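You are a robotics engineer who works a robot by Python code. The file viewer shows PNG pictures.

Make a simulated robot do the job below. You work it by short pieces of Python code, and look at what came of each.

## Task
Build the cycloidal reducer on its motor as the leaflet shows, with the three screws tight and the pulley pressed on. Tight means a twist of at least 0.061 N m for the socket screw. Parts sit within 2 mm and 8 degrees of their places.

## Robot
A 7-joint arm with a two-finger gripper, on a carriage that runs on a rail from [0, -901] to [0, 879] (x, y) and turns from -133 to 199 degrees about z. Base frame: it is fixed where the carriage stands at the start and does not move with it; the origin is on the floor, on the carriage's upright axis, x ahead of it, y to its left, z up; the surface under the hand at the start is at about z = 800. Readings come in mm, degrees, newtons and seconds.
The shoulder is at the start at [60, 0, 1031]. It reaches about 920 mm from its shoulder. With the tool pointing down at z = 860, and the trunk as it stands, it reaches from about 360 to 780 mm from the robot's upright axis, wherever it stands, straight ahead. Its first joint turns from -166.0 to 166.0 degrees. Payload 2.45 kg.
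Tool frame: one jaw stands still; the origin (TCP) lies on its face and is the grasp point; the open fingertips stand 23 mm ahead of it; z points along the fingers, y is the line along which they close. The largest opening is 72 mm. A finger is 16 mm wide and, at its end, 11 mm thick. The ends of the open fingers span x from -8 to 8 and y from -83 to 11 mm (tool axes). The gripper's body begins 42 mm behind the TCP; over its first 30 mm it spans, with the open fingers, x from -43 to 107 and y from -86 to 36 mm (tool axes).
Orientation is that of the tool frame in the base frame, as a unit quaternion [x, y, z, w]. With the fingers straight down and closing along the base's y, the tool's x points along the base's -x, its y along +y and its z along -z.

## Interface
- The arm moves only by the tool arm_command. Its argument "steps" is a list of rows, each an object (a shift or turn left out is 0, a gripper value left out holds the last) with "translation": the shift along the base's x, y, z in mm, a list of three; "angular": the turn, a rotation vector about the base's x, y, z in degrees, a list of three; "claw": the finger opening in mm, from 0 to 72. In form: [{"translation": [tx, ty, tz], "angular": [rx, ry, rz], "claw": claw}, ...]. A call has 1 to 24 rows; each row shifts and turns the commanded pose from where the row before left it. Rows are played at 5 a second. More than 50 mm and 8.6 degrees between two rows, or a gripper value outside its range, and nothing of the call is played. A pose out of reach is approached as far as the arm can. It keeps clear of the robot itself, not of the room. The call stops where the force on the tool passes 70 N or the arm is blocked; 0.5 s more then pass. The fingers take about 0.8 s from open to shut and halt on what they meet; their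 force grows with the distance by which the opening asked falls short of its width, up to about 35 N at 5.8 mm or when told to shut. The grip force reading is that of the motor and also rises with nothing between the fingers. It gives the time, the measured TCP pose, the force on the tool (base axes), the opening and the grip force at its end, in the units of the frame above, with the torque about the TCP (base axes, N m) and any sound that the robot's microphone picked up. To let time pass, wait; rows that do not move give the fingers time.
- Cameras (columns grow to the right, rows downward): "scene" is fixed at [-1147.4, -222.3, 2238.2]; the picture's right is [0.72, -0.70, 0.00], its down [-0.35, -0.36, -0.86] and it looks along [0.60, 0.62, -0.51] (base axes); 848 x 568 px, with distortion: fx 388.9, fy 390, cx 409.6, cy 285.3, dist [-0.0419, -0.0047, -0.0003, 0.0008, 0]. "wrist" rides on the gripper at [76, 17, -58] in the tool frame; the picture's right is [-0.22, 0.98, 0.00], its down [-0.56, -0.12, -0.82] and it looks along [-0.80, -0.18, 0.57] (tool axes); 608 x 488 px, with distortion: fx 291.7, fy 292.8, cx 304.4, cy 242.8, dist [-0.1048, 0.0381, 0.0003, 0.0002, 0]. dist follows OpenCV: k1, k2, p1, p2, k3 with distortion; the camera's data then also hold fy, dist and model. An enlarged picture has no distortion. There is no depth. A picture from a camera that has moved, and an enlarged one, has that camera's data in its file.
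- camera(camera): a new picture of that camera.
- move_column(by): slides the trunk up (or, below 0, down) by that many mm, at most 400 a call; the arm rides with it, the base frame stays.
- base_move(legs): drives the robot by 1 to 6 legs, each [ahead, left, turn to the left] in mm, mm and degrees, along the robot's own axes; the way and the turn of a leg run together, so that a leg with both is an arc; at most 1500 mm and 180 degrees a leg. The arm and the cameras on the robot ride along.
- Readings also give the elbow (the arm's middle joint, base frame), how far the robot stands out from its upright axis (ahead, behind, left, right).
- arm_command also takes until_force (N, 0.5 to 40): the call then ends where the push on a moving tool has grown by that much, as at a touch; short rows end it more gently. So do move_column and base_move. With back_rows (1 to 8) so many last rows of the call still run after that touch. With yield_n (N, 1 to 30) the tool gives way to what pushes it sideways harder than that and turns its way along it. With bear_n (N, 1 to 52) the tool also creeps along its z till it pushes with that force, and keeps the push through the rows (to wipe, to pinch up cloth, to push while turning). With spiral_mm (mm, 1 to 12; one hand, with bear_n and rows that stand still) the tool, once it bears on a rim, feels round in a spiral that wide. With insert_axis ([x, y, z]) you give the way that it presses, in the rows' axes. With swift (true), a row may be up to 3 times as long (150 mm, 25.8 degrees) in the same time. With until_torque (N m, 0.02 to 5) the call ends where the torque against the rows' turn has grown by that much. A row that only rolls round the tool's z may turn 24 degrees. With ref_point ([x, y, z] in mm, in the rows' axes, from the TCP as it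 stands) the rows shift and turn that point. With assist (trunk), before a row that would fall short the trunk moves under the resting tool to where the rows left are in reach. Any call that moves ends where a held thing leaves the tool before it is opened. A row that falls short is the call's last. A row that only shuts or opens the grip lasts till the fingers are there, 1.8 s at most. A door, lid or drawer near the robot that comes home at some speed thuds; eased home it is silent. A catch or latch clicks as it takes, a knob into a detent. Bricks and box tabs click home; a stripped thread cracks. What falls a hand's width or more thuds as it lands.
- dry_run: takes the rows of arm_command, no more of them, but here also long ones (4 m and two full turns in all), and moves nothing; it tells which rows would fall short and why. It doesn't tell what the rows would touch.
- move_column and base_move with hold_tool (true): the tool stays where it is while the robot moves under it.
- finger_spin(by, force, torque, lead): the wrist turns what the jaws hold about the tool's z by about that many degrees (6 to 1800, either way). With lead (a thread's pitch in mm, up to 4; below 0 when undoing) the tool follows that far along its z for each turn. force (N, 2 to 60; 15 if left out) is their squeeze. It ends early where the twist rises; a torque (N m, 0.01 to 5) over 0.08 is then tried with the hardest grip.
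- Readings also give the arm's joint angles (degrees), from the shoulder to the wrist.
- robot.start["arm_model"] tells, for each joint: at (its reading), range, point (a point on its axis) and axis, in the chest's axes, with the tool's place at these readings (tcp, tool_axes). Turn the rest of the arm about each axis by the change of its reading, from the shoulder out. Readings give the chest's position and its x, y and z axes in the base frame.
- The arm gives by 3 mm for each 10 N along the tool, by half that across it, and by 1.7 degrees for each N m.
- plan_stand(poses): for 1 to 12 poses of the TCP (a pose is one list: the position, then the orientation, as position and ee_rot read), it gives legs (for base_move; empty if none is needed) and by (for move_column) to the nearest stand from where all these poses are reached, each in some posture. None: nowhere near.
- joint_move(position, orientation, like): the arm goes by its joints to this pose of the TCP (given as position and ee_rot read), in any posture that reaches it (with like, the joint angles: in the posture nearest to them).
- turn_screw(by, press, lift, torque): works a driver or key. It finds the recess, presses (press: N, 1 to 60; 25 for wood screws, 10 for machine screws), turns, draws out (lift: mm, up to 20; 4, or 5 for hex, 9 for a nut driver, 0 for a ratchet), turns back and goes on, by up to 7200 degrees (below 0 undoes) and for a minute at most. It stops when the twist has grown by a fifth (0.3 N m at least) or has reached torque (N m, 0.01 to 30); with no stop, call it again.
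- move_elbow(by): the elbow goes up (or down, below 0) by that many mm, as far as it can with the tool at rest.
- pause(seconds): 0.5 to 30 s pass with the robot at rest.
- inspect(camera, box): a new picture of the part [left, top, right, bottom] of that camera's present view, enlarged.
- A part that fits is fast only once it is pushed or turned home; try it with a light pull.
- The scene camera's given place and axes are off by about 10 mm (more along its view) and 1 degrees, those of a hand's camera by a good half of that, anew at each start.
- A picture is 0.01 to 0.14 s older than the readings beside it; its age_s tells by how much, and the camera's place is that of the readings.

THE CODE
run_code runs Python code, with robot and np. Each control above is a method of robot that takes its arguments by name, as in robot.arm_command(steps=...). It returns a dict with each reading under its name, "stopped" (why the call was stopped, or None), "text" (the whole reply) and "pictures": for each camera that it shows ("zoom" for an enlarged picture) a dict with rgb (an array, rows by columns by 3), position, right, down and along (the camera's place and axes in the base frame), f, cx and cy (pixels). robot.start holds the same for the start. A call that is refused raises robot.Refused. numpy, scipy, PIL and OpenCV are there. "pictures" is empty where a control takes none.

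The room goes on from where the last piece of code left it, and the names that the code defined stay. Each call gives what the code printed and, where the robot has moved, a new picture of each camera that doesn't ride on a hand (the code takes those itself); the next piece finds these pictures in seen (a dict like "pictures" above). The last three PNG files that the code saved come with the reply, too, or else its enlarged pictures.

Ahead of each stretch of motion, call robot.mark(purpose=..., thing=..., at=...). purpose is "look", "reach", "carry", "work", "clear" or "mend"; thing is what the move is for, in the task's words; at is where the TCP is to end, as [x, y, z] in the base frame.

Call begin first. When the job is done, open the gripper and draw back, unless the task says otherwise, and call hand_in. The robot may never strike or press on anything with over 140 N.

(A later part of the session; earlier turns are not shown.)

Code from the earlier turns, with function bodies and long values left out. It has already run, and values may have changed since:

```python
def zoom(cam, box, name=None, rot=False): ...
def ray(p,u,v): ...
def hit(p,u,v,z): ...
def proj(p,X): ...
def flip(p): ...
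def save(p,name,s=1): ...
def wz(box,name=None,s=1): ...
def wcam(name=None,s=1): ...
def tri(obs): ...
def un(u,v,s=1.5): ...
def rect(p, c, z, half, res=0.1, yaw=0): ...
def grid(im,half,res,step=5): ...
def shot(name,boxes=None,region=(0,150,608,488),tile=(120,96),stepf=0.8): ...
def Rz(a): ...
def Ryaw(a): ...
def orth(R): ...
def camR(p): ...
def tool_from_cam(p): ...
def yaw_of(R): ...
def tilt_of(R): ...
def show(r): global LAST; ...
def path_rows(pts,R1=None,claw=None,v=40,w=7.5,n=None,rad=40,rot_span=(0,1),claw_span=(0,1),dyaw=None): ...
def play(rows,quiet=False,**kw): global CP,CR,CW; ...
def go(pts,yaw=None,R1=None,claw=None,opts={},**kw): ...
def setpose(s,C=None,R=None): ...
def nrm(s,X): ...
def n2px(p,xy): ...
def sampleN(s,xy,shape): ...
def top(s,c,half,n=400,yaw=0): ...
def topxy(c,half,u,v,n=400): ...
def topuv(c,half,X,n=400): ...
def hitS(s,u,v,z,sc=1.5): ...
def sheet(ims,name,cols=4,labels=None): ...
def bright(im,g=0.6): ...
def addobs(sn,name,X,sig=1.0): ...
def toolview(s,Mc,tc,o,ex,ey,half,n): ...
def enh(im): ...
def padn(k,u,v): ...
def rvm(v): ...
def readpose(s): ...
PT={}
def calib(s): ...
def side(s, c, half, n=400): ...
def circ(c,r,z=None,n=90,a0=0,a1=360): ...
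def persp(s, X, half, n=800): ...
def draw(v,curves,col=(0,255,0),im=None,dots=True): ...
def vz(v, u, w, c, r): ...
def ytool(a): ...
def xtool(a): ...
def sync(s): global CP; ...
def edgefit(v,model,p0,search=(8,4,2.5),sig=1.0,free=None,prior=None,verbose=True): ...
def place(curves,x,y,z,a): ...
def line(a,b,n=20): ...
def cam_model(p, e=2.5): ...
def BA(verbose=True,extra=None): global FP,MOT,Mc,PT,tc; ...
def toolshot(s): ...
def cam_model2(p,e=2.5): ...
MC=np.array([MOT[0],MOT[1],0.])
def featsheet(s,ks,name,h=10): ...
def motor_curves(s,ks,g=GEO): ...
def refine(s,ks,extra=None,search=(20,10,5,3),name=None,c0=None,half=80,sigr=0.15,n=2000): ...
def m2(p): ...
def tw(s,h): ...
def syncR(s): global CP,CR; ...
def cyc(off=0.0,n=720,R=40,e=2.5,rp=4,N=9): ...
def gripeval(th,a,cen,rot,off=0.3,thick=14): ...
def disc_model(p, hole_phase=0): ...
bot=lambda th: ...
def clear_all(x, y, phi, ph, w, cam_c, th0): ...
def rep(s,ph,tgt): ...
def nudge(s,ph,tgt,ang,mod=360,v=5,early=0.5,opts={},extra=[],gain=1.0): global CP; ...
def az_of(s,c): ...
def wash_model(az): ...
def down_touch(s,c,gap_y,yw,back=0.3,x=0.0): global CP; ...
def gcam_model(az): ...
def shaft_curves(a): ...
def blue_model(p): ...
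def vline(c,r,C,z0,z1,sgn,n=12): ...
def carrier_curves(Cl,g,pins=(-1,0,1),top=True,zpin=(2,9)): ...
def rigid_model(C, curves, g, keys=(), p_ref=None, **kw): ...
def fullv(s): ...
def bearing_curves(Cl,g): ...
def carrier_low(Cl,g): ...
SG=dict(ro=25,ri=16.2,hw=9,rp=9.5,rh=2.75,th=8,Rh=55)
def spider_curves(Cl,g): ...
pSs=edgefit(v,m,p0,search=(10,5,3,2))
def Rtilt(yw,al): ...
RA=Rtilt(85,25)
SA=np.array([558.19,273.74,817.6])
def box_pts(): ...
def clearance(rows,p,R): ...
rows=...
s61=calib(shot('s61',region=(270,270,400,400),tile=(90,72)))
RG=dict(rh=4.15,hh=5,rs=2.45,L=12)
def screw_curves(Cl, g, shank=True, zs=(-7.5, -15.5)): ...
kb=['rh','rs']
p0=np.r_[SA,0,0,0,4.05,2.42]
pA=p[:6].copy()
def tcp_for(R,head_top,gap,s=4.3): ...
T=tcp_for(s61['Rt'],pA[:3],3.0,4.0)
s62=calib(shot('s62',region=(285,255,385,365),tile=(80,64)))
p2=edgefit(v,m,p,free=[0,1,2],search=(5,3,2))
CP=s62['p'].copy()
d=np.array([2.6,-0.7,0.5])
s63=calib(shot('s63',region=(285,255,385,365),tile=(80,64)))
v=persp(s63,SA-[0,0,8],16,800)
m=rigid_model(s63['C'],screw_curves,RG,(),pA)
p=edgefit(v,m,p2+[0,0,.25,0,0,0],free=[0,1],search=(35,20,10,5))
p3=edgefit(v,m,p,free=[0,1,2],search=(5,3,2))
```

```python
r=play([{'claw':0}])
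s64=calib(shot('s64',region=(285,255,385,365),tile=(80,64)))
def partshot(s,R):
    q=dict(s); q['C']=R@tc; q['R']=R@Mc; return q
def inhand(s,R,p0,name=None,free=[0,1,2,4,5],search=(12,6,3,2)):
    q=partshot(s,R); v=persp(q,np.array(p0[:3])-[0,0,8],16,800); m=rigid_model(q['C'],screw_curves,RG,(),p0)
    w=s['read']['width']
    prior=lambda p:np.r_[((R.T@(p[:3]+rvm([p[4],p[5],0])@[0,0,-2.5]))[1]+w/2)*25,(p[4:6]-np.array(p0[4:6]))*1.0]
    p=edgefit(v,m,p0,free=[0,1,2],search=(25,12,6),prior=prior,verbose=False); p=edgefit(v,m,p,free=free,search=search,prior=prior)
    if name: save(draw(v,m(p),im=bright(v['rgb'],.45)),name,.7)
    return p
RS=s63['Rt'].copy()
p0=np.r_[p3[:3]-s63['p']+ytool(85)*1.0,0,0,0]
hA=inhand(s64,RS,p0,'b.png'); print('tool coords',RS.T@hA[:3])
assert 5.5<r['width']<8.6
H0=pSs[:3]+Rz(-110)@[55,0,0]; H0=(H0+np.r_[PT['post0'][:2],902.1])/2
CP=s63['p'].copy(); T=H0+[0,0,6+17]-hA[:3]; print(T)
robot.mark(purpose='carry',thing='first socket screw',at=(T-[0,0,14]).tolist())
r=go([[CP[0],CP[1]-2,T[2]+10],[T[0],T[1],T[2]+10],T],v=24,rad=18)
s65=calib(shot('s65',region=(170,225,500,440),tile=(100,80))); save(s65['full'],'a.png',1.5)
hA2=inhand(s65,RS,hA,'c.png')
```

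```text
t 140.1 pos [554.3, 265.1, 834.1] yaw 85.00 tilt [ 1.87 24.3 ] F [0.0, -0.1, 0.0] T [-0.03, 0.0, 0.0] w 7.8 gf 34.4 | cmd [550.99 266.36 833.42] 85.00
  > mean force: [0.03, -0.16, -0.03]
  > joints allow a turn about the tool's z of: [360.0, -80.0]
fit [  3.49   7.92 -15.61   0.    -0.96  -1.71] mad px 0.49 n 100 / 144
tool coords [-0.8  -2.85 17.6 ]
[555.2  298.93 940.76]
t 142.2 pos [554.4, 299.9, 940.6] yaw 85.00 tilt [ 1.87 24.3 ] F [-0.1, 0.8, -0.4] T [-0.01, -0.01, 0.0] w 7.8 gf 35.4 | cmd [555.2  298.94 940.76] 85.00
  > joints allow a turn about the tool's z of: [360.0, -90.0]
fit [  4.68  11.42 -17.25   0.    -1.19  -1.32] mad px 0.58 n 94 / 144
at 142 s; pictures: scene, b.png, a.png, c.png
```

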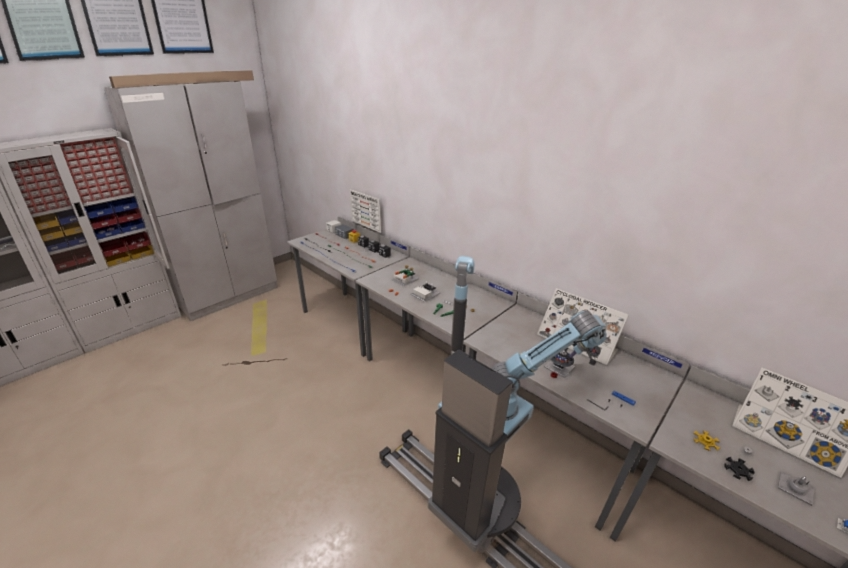

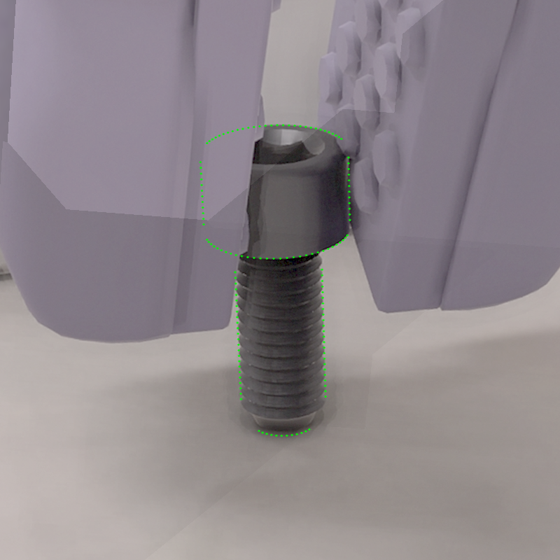

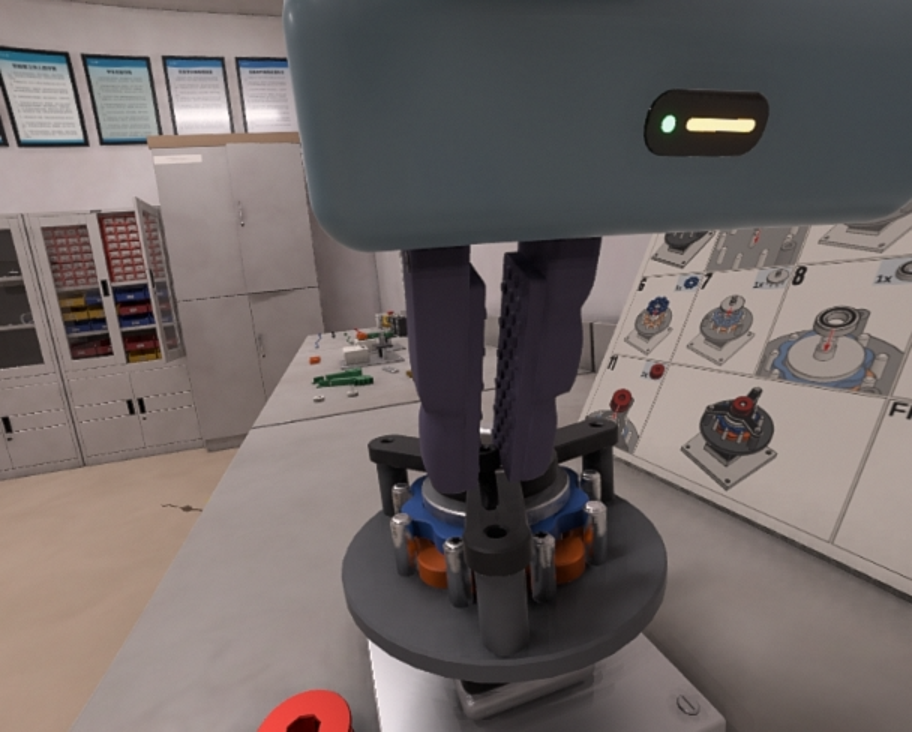

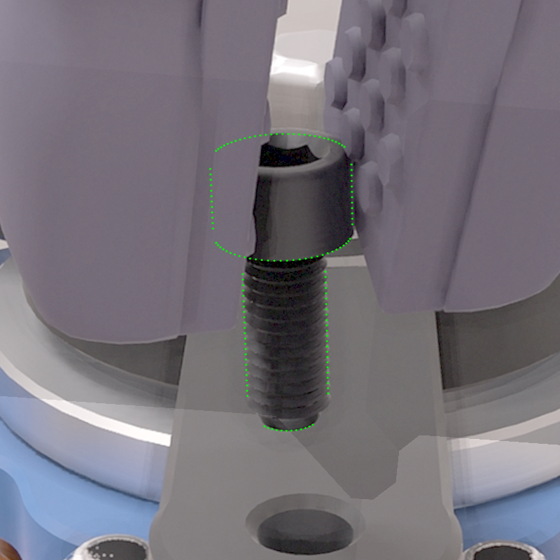

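```python
def held_curves(Cl,g):
    az=np.degrees(np.arctan2(Cl[1],Cl[0]))
    return [circ([0,0,-.25],g['rh']-.1,n=24,a0=az+130,a1=az+185),circ([0,0,-g['hh']+.15],g['rh']-.05,n=30,a0=az-20,a1=az+70),vline([0,0],g['rh'],Cl,-1,-4.5,1),
      vline([0,0],g['rs'],Cl,-10,-15.3,1,24),vline([0,0],g['rs'],Cl,-10,-15.3,-1,24),circ([0,0,-g['hh']-g['L']],g['rt'],n=24,a0=az-55,a1=az+55)]
RG['rt']=1.6
# calibrate the sizes on the standing screw, whose place is known
for s in (s61,s62,s63):
    kb=['rh','rs','hh','L','rt']; p0=np.r_[SA[:2],817.6,0,0,0,[RG[k] for k in kb]]; v=persp(s,SA-[0,0,8],14,800)
    m=rigid_model(s['C'],held_curves,RG,kb,p0)
    p=edgefit(v,m,p0,free=[0,1],search=(45,25,12,6),verbose=False); p=edgefit(v,m,p,free=[0,1,6,7,8,9,10],search=(8,5,3))
    print(np.linalg.norm(p[:3]-s['C']),'tool',s['Rt'].T@(p[:3]-s['p']))
pcal=p.copy(); save(draw(v,m(p),im=bright(v['rgb'],.45)),'b.png',.7)
z=zoom('scene',[545,340,590,372],'a.png')
```

```text
fit [557.58 274.12 817.6    0.     0.     0.     4.05   2.46   5.28  11.78
   1.74] mad px 0.27 n 133 / 138
125.62246498280562 tool [ 4.75 -7.01 34.7 ]
fit [556.59 274.52 817.6    0.     0.     0.     4.03   2.44   5.27  11.68
   1.75] mad px 0.34 n 130 / 138
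116.43479578604587 tool [-0.88 -7.58 17.31]
fit [558.4  273.11 817.6    0.     0.     0.     4.07   2.45   5.24  11.74
   1.72] mad px 0.30 n 127 / 138
116.69662779363614 tool [-1.31 -4.37 18.38]
at 142 s; pictures: b.png, a.png
```

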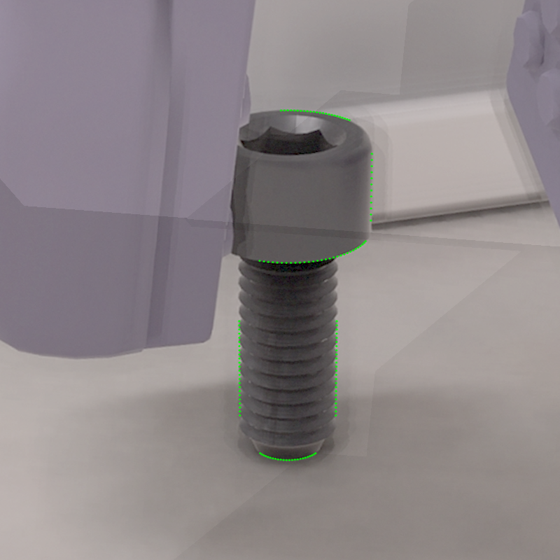

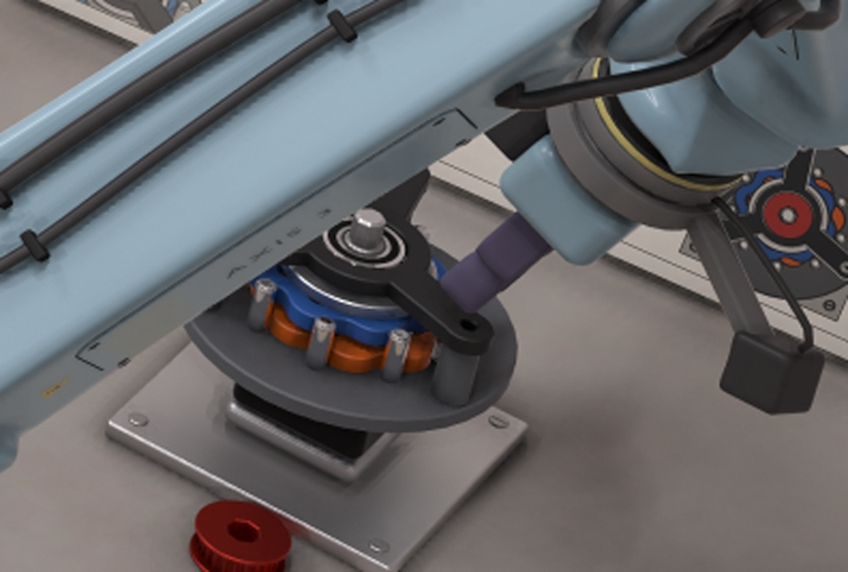

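```python
RG.update(rh=4.06,rs=2.45,hh=5.26,L=11.74,rt=1.73)
def inhand(s,R,p0,name=None,free=[0,1,2,4,5],wy=10,first=(25,12,6)):
    q=partshot(s,R); v=persp(q,np.array(p0[:3])-[0,0,8],14,800); m=rigid_model(q['C'],held_curves,RG,(),p0)
    w=s['read']['width']; rv=np.array(p0[:3])-q['C']; rv[2]=0; rv/=np.linalg.norm(rv); sd=np.array([-rv[1],rv[0]])
    prior=lambda p:np.r_[((R.T@(p[:3]+rvm([p[4],p[5],0])@[0,0,-2.5]))[1]+w/2)*wy,(p[4:6]@(R@[0,1,0])[:2])*6.0]
    p=edgefit(v,m,p0,free=[0,1,2],search=first,prior=prior,verbose=False); p=edgefit(v,m,p,free=free,search=(8,5,3),prior=prior)
    if name: save(draw(v,m(p),im=bright(v['rgb'],.4)),name,.7)
    print('tool',R.T@p[:3],'w/2',w/2)
    return p
p0=np.r_[RS@np.array([-1.3,-3.6,18.4]),0,0,-1.5]
for s in (s64,s65):
    for wy in (0.1,10): hA=inhand(s,RS,p0,'b.png',wy=wy)
def spider_top(Cl,g): return spider_curves(Cl,g)[2:]
def spider_world(ps,s,ks=(0,1,2)):
    cs=spider_curves(Rz(ps[3]).T@(s['C']-ps[:3]),SG); out=[]
    for k in ks: out+=cs[2+5*k+1:2+5*k+3]
    return [c@Rz(ps[3]).T+ps[:3] for c in out]
KS=['pin7','pin8','pin0','pin1']
v=refine(s65,KS,extra=spider_world(pSs,s65),name='a.png')
def tipw(s,R,h): return s['p']+s['Rt']@R.T@(h[:3]+rvm([h[4],h[5],0])@[0,0,-17])
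print('tip',tipw(s65,RS,hA),'post',tipw(s65,RS,hA)-PT['post0'],'cover hole',tipw(s65,RS,hA)-(pSs[:3]+Rz(-110)@[55,0,0]))
```

```text
fit [  3.58   8.15 -15.67   0.    -1.22  -1.56] mad px 0.49 n 115 / 138
tool [-0.99 -2.93 17.76] w/2 3.9
fit [  3.6    8.19 -15.69   0.    -1.18  -1.55] mad px 0.48 n 113 / 138
tool [-1.02 -2.94 17.79] w/2 3.9
fit [  3.98   9.26 -16.19   0.    -0.74  -1.58] mad px 0.39 n 109 / 138
tool [-1.81 -3.23 18.7 ] w/2 3.9
fit [  3.99   9.27 -16.19   0.    -0.74  -1.57] mad px 0.36 n 108 / 138
tool [-1.82 -3.23 18.72] w/2 3.9
fit [-0.56  0.15  0.24  0.27 -0.1   0.04] mad px 0.77 n 376 / 490
tool [554.   300.21 941.33] yaw 84.89 tilt [ 1.83 23.99] vs reading [0.62 0.12 0.08]
tip [558.41 309.11 908.1 ] post [-0.45  1.97 14.05] cover hole [-0.12  2.55  5.91]
at 142 s; pictures: b.png, a.png
```

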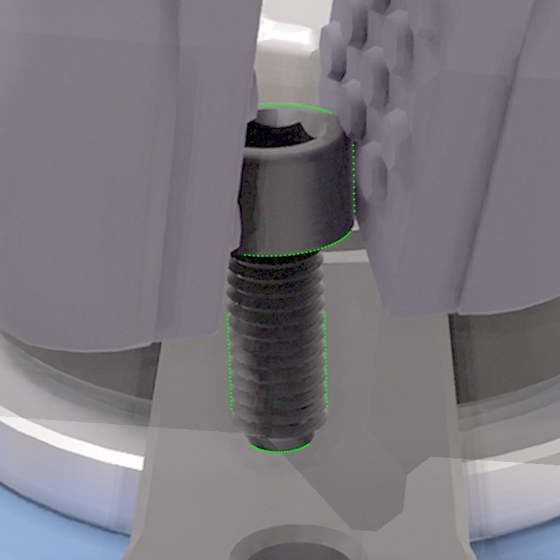

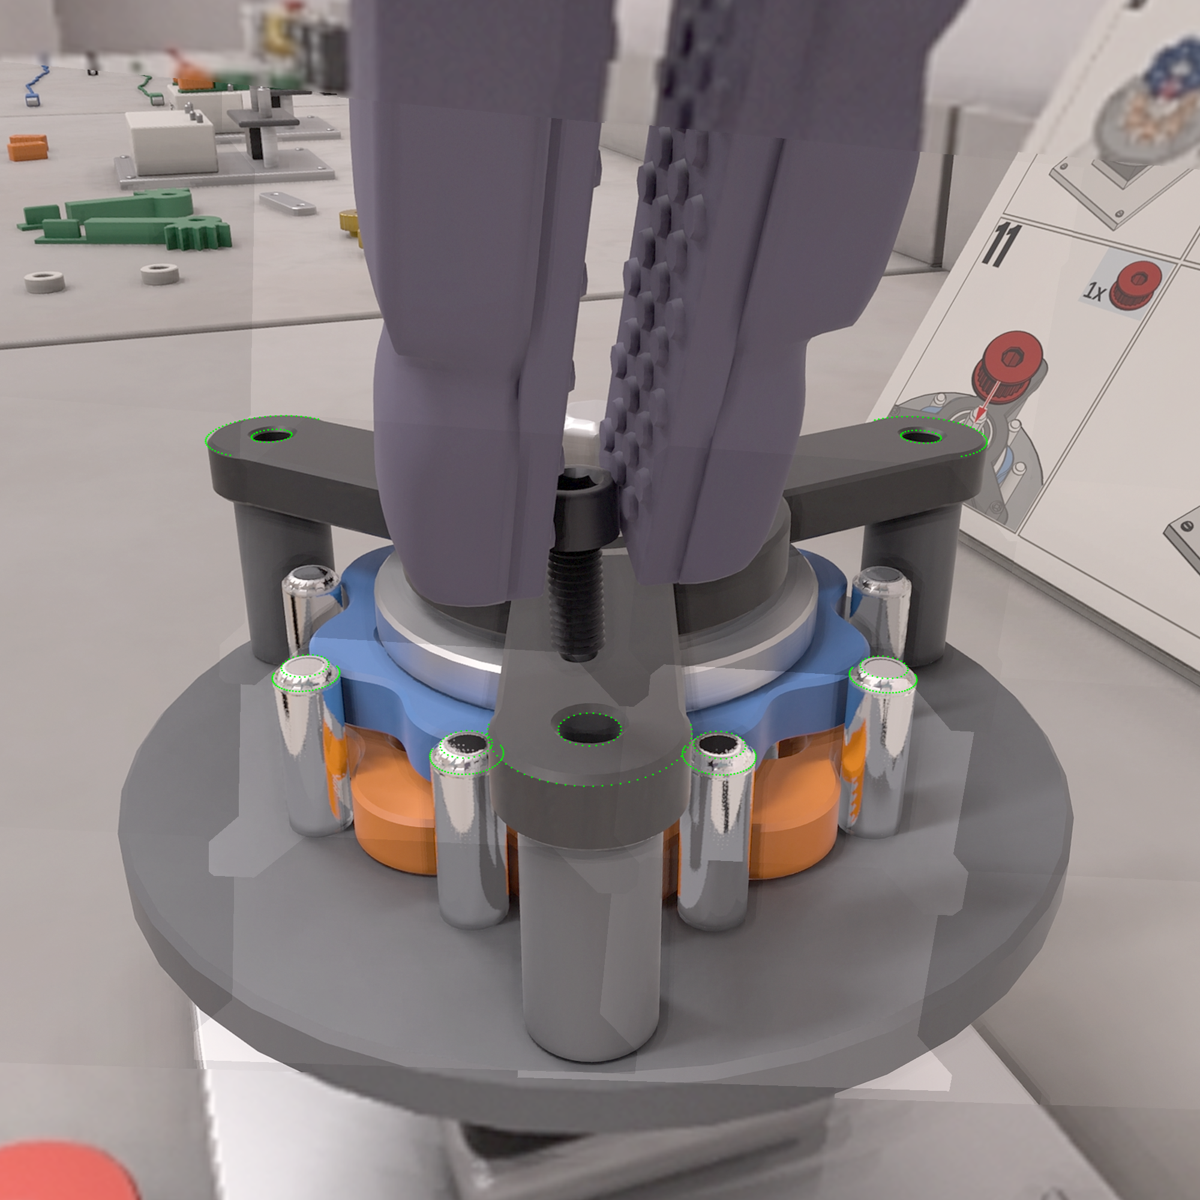

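```python
import inspect as _i
import dis,io,contextlib
s66=calib(shot('s66'))
print(s66['p'],s65['p'],s65['read'] if not isinstance(s65['read'],dict) else s65['read'].get('position'))
print(tipw(s65,RS,hA))
v=persp(s65,np.array([558.5,308,905]),25,900)
print(v.keys())
save(v,'a.png')
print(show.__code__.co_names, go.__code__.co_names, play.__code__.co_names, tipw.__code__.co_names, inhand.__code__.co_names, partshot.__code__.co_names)
```

```text
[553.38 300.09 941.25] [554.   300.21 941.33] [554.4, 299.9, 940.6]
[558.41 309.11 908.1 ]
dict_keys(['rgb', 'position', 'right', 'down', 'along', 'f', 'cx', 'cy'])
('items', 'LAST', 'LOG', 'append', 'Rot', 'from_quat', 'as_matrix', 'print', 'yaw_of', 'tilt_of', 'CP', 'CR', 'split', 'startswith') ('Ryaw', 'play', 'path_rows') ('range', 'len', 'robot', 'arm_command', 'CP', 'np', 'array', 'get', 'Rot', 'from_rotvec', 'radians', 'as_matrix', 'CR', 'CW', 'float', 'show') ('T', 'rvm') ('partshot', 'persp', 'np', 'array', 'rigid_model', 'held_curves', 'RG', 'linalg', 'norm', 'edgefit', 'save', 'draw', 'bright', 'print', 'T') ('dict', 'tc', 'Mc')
at 142 s; pictures: a.png
```

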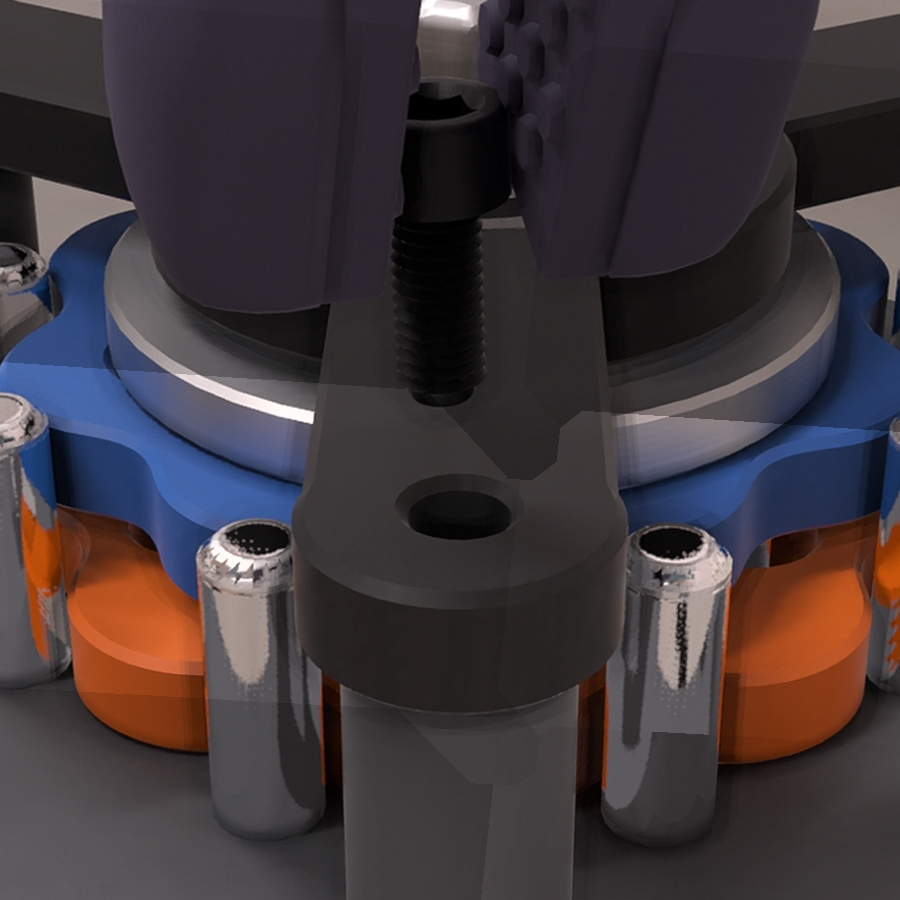

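```python
robot.mark(purpose='carry',thing='screw',at=[554.4,298.2,927])
CP=s65['p'].copy()
r=go([CP+np.array([0.35,-1.7,-1.5]),CP+np.array([0.35,-1.7,-4.2])],v=2.5,opts=dict(until_force=4))
s67=calib(shot('s67'))
refine(s67,['pin7','pin8','pin0','pin1'],extra=spider_world(pSs,s67),name='r.png')
print(s67['p'])
t=tipw(s67,RS,hA);print(t,t-PT['post0'])
save(persp(s67,np.array([558.5,308,905]),20,900),'a.png')
```

```text
t 143.0 pos [554.0, 297.2, 938.2] yaw 85.00 tilt [ 1.87 24.3 ] F [0.7, 0.1, -0.2] T [-0.04, 0.01, -0.04] w 7.8 gf 35.1 | cmd [554.35 298.51 937.13] 85.00
  > joints allow a turn about the tool's z of: [360.0, -90.0]
fit [-1.08  0.18  0.51  0.31 -0.09  0.04] mad px 0.72 n 369 / 490
tool [554.78 297.79 938.38] yaw 84.88 tilt [ 1.87 23.96] vs reading [ 1.13  0.1  -0.14]
[554.78 297.79 938.38]
[559.22 306.67 905.14] [ 0.36 -0.47 11.1 ]
at 143 s; pictures: scene, r.png, a.png
```

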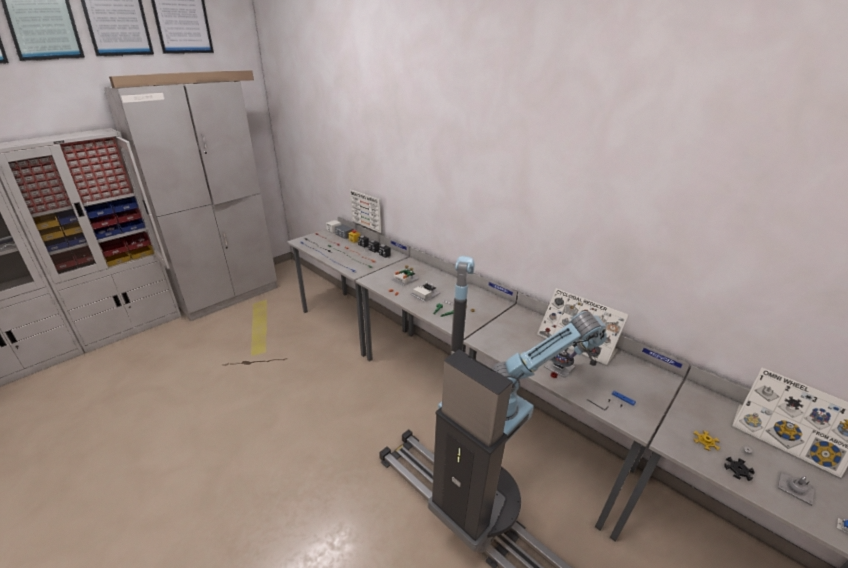

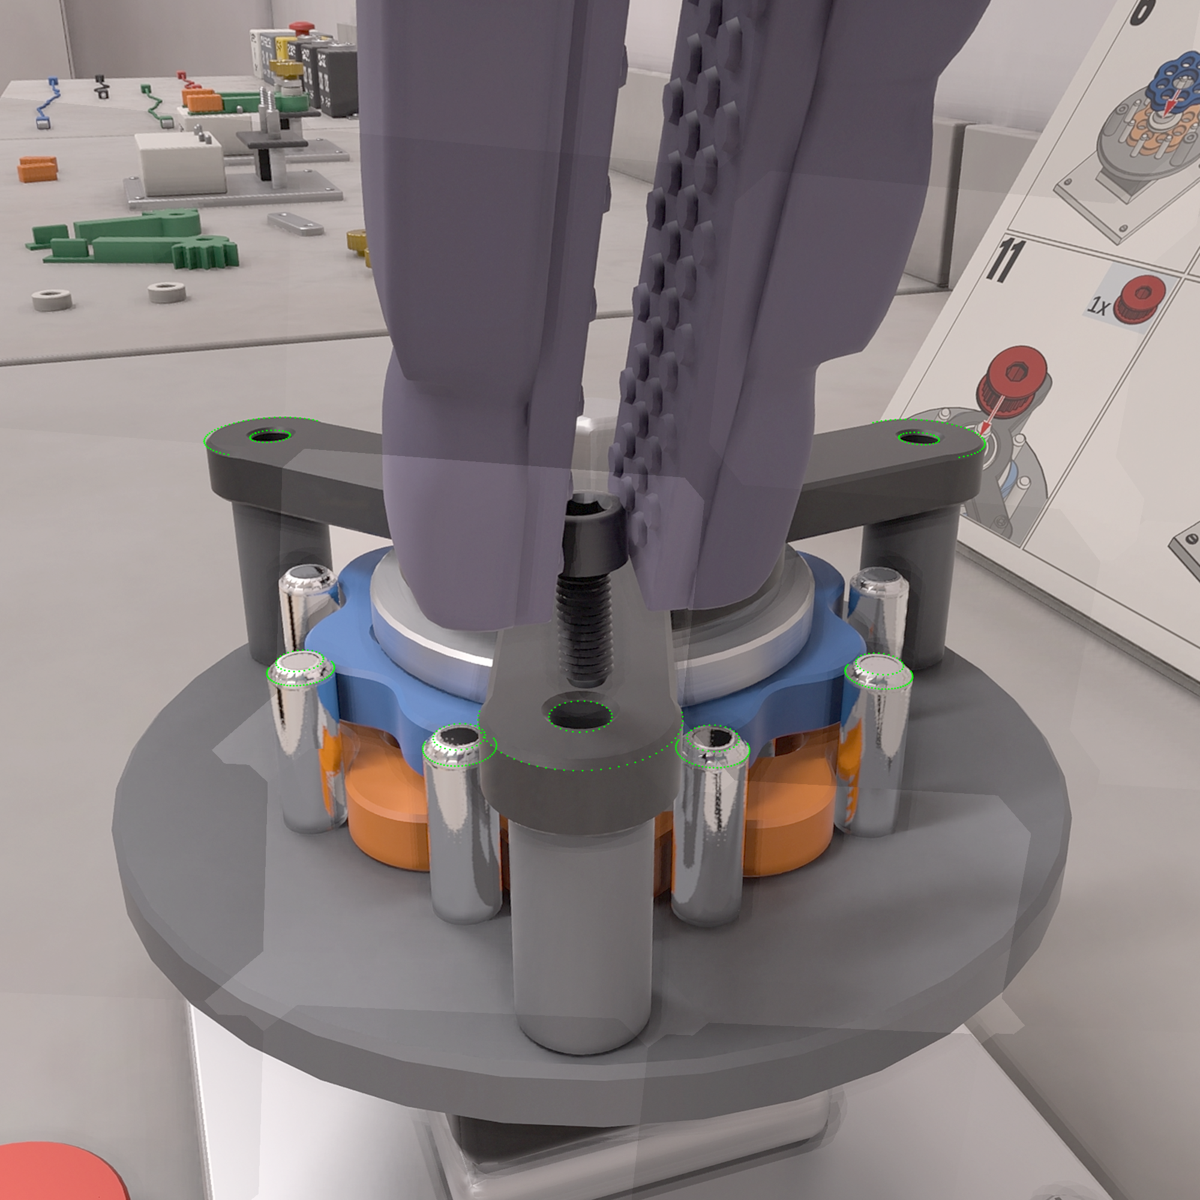

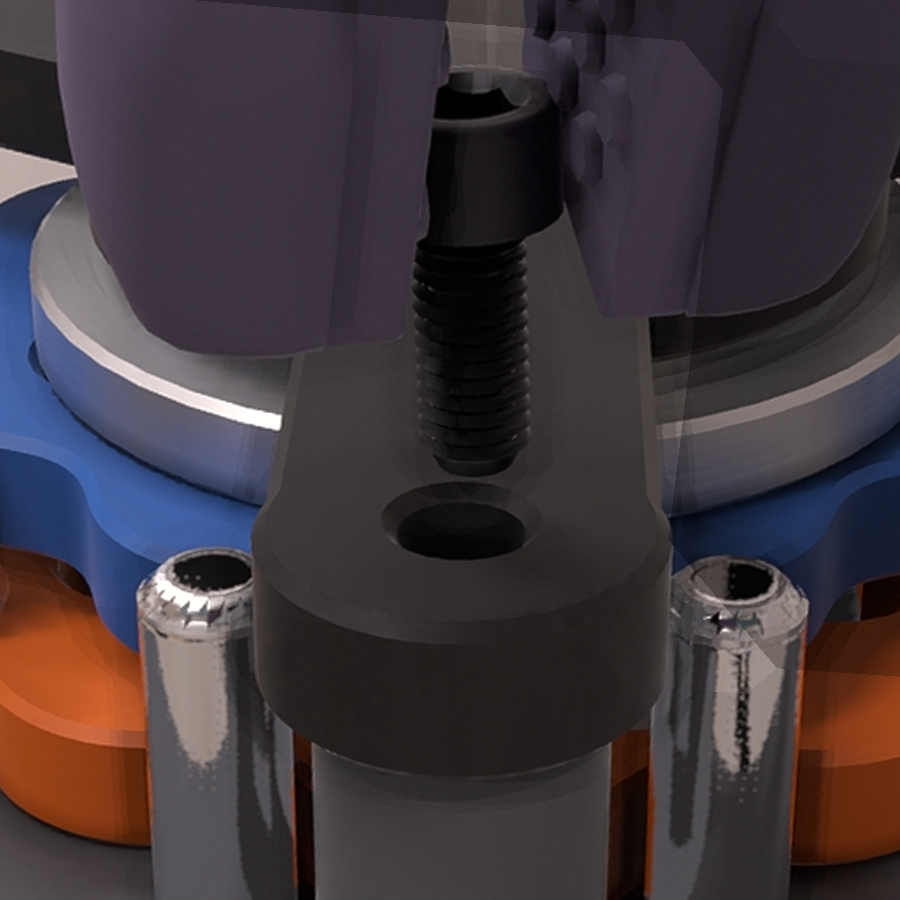

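```python
CP=s67['p'].copy()
r=go([CP+np.array([-0.4,0.1,-1.5]),CP+np.array([-0.4,0.1,-7.5])],v=2.0,opts=dict(until_force=4))
print(r['stopped'])
s68=calib(shot('s68'))
refine(s68,['pin7','pin8','pin0','pin1'],extra=spider_world(pSs,s68),name=None)
print(s68['p'])
t=tipw(s68,RS,hA);print(t,t-PT['post0'])
save(persp(s68,np.array([558.5,308,903]),20,900),'a.png')
```

```text
t 144.9 pos [555.0, 296.8, 929.9] yaw 85.00 tilt [ 1.87 24.3 ] F [0.4, 0.3, -0.8] T [-0.03, 0.01, 0.0] w 7.8 gf 35.1 | cmd [554.38 297.89 930.88] 85.00
  > joints allow a turn about the tool's z of: [360.0, -90.0]
None
fit [ 0.36 -0.24 -0.03 -0.1  -0.13 -0.3 ] mad px 1.03 n 305 / 490
tool [554.51 296.14 930.09] yaw 85.25 tilt [ 1.7  24.33] vs reading [ 0.06  0.04 -0.02]
[554.51 296.14 930.09]
[558.88 305.28 896.92] [ 0.02 -1.86  2.87]
at 145 s; pictures: scene, a.png
```

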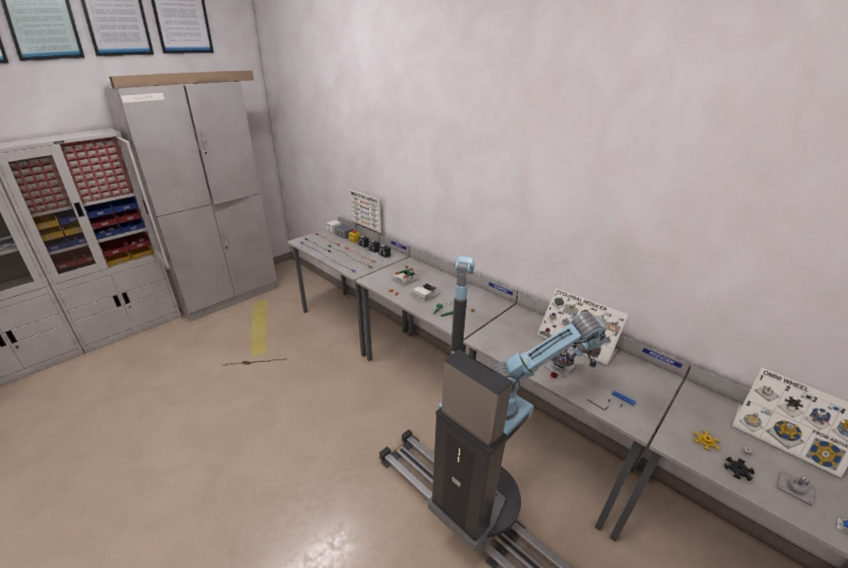

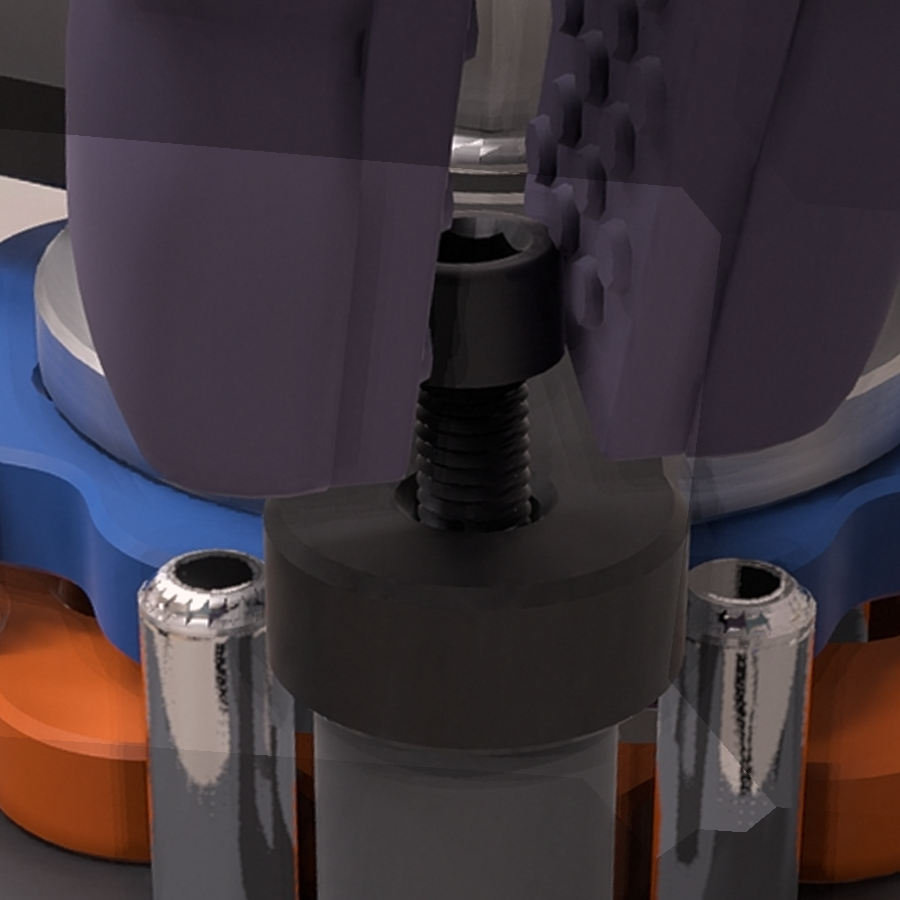

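```python
s68=calib(shot('s68'))
refine(s68,['pin6','pin7','pin8','pin0','pin1','pin2'],name='r.png')
t=tipw(s68,RS,hA);print(t,t-PT['post0'])
print(pSs,SG)
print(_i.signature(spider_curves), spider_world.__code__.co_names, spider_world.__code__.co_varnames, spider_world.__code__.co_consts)
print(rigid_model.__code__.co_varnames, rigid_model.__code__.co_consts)
print(RG)
h2=inhand(s68,RS,hA,name='h.png')
print(h2)
```

```text
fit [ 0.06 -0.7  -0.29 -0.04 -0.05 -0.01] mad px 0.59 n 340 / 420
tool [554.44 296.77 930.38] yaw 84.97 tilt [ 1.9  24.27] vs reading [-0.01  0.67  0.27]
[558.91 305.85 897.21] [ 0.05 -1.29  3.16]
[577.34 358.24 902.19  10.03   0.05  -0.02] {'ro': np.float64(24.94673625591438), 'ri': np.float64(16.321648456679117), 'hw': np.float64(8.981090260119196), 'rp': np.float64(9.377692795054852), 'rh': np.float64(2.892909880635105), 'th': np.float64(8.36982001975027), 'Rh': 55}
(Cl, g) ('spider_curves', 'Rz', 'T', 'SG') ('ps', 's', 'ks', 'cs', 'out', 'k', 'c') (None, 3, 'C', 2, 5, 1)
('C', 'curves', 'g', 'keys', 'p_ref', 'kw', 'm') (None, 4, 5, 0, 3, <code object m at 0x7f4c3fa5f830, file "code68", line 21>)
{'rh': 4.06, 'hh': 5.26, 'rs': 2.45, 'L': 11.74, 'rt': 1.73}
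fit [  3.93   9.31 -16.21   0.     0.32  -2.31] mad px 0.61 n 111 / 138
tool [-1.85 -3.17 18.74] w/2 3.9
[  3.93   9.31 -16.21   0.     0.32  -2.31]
at 145 s; pictures: r.png, h.png
```

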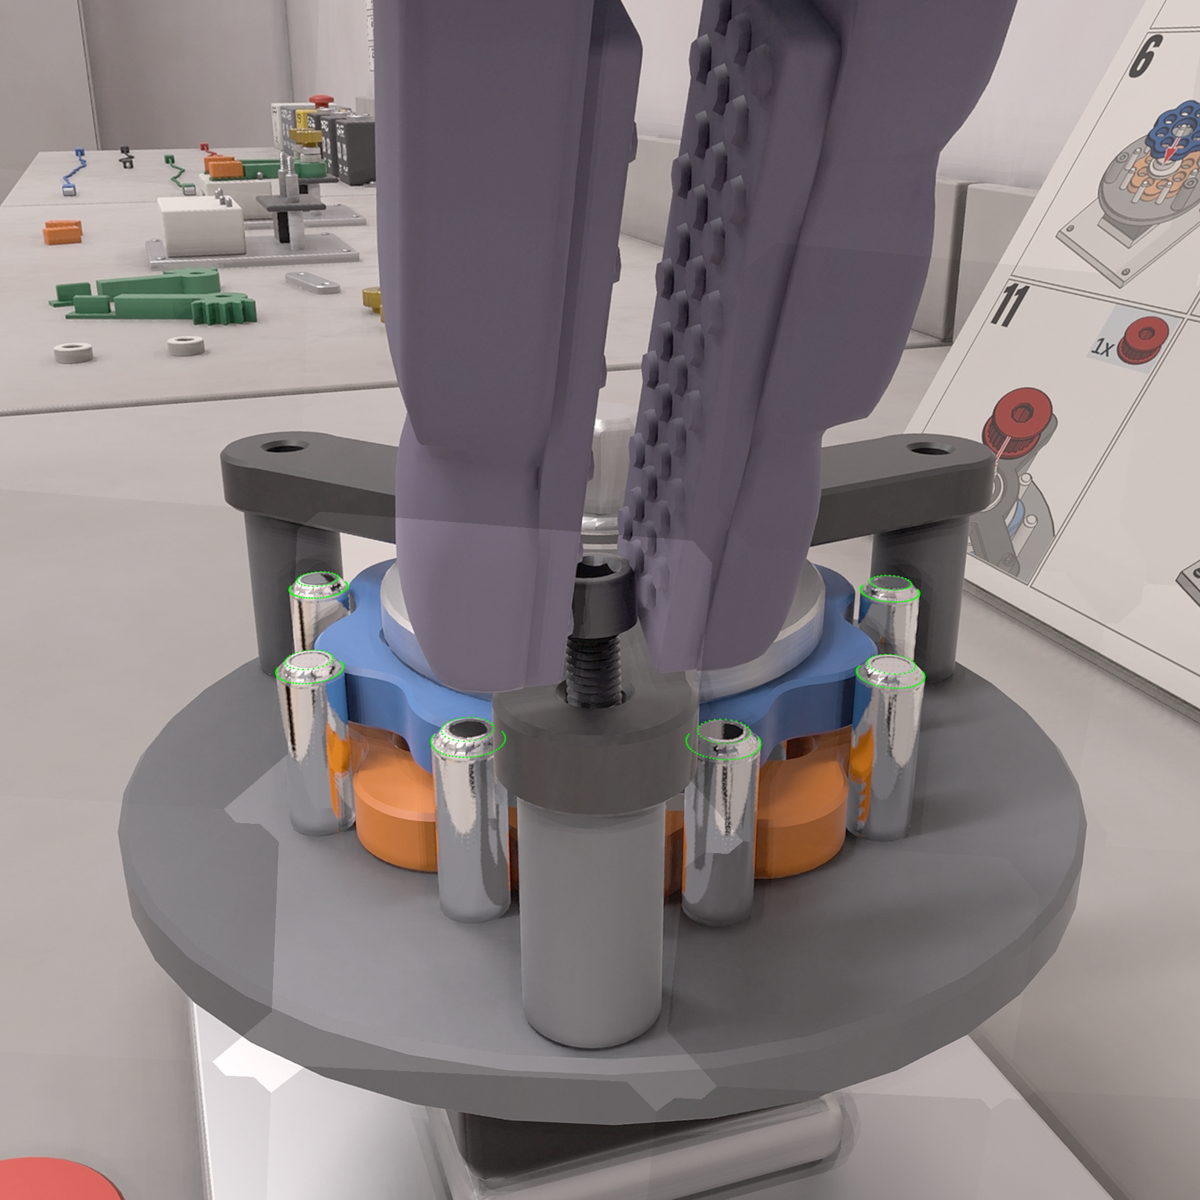

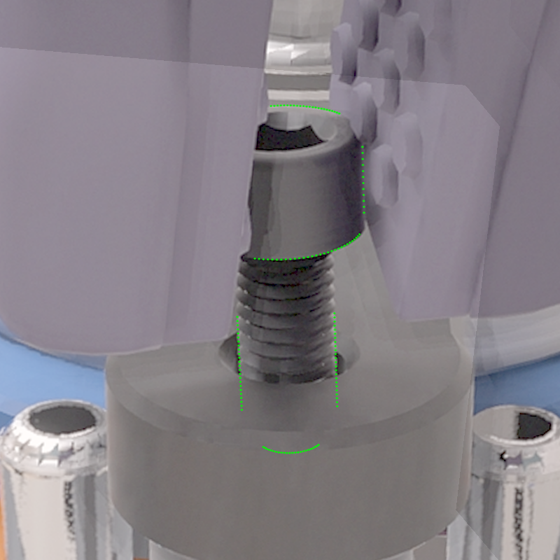

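```python
def fitspider(s,p0,name=None,half=80,free=[0,1,3],search=(12,6,3)):
    v=persp(s,np.array([MC[0],MC[1],898]),half,2000)
    def m(p):
        return spider_world(p,s)
    p=edgefit(v,m,np.array(p0,float),search=search,free=free)
    return p,v
cs=spider_world(pSs,s68)
print(type(cs),len(cs),type(cs[0]), np.shape(cs[0]) if not isinstance(cs[0],(tuple,dict)) else cs[0].__class__)
out=fitspider(s68,pSs)
p,v=out
print(p)
```

```text
<class 'list'> 6 <class 'numpy.ndarray'> (40, 3)
fit [577.69 359.62 902.19  10.17   0.05  -0.02] mad px 1.00 n 143 / 210
[577.69 359.62 902.19  10.17   0.05  -0.02]
at 145 s; pictures: none, as the robot has not moved
```

```python
def fitspider(s,p0,name=None,half=80,free=[0,1,3],search=(12,6,3)):
    v=persp(s,np.array([MC[0],MC[1],898]),half,2000)
    m=lambda p: spider_world(p,s)
    p=edgefit(v,m,np.array(p0,float),search=search,free=free)
    if name:
        v2=dict(v); v2['rgb']=bright(v['rgb'])
        im=draw(v2,m(p))
        im=np.asarray(im)
        save(im[600:1500,300:1750],name)
    return p
try:
    p=fitspider(s68,pSs,'a.png')
    p=fitspider(s68,p,'a.png',free=[0,1,2,3,4,5])
    s67b=calib(dict(s67)); 
    refine(s67b,['pin6','pin7','pin8','pin0','pin1','pin2'])
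    p=fitspider(s67b,pSs,'b.png')
except Exception as e:
    import traceback;traceback.print_exc()
```

```text
fit [577.69 359.62 902.19  10.17   0.05  -0.02] mad px 1.00 n 143 / 210
fit [578.19 359.57 902.22  10.22   0.05  -0.02] mad px 0.60 n 147 / 210
fit [-1.08  0.15  0.35  0.02 -0.04 -0.06] mad px 0.44 n 331 / 420
tool [554.83 297.53 938.21] yaw 84.98 tilt [ 1.88 24.22] vs reading [ 1.18 -0.15 -0.31]
fit [577.36 357.95 902.19  10.01   0.05  -0.02] mad px 0.36 n 128 / 210
at 145 s; pictures: a.png, b.png
```

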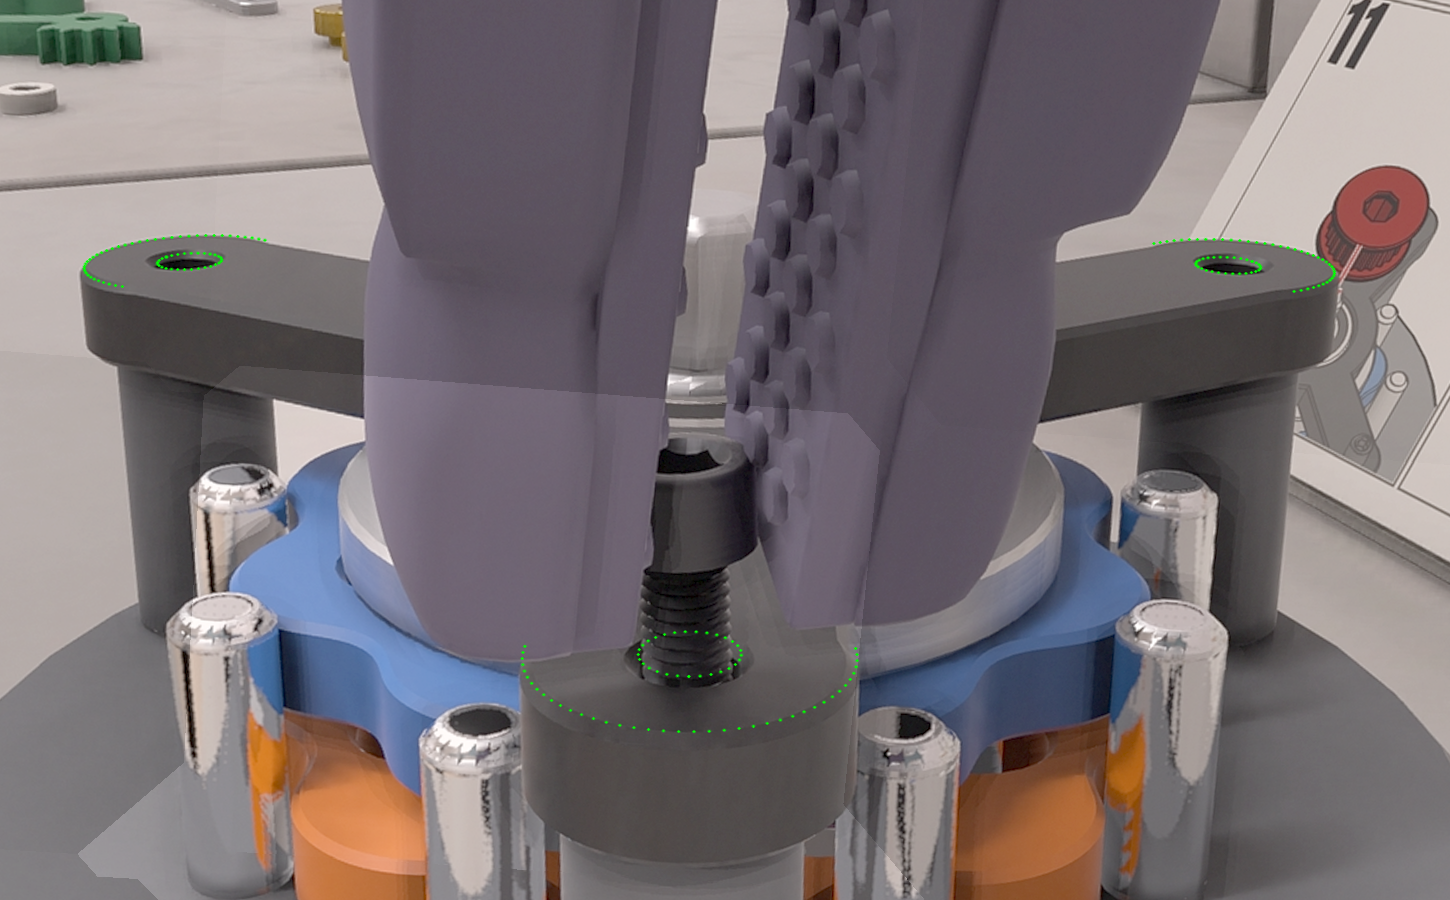

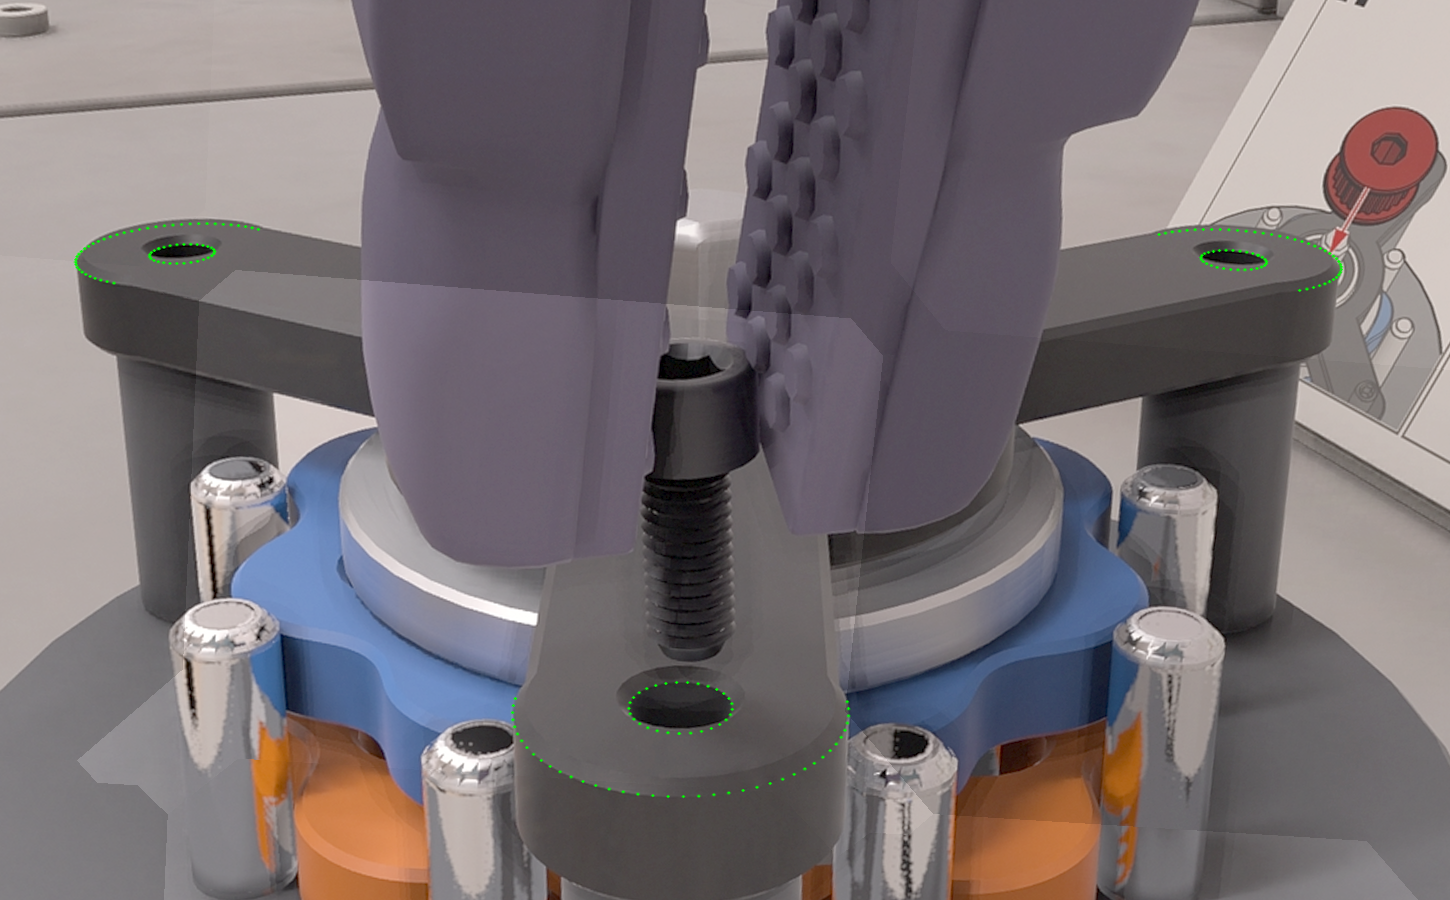

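```python
def padcurves(ps,k):
    a=np.radians(ps[3]+[-120,0,120][k]); c=np.array([ps[0]+55*np.cos(a),ps[1]+55*np.sin(a)])
    return c
c=padcurves(pSs,0);print(c)
ims=[]
for s in (s67b,s68):
    v=persp(s,np.array([558.5,307,897]),16,800); v['rgb']=bright(v['rgb'],0.55)
    cs=[circ(c,9.38,901.6,a0=170,a1=370),circ(c,8.8,902.19,a0=170,a1=370),circ(c,9.38,894.6,a0=170,a1=370),circ(c,3.6,902.19)]
    im=draw(v,cs); ims.append(np.asarray(im))
save(np.hstack(ims),'a.png')
```

```text
[558.55 306.55]
at 145 s; pictures: a.png
```

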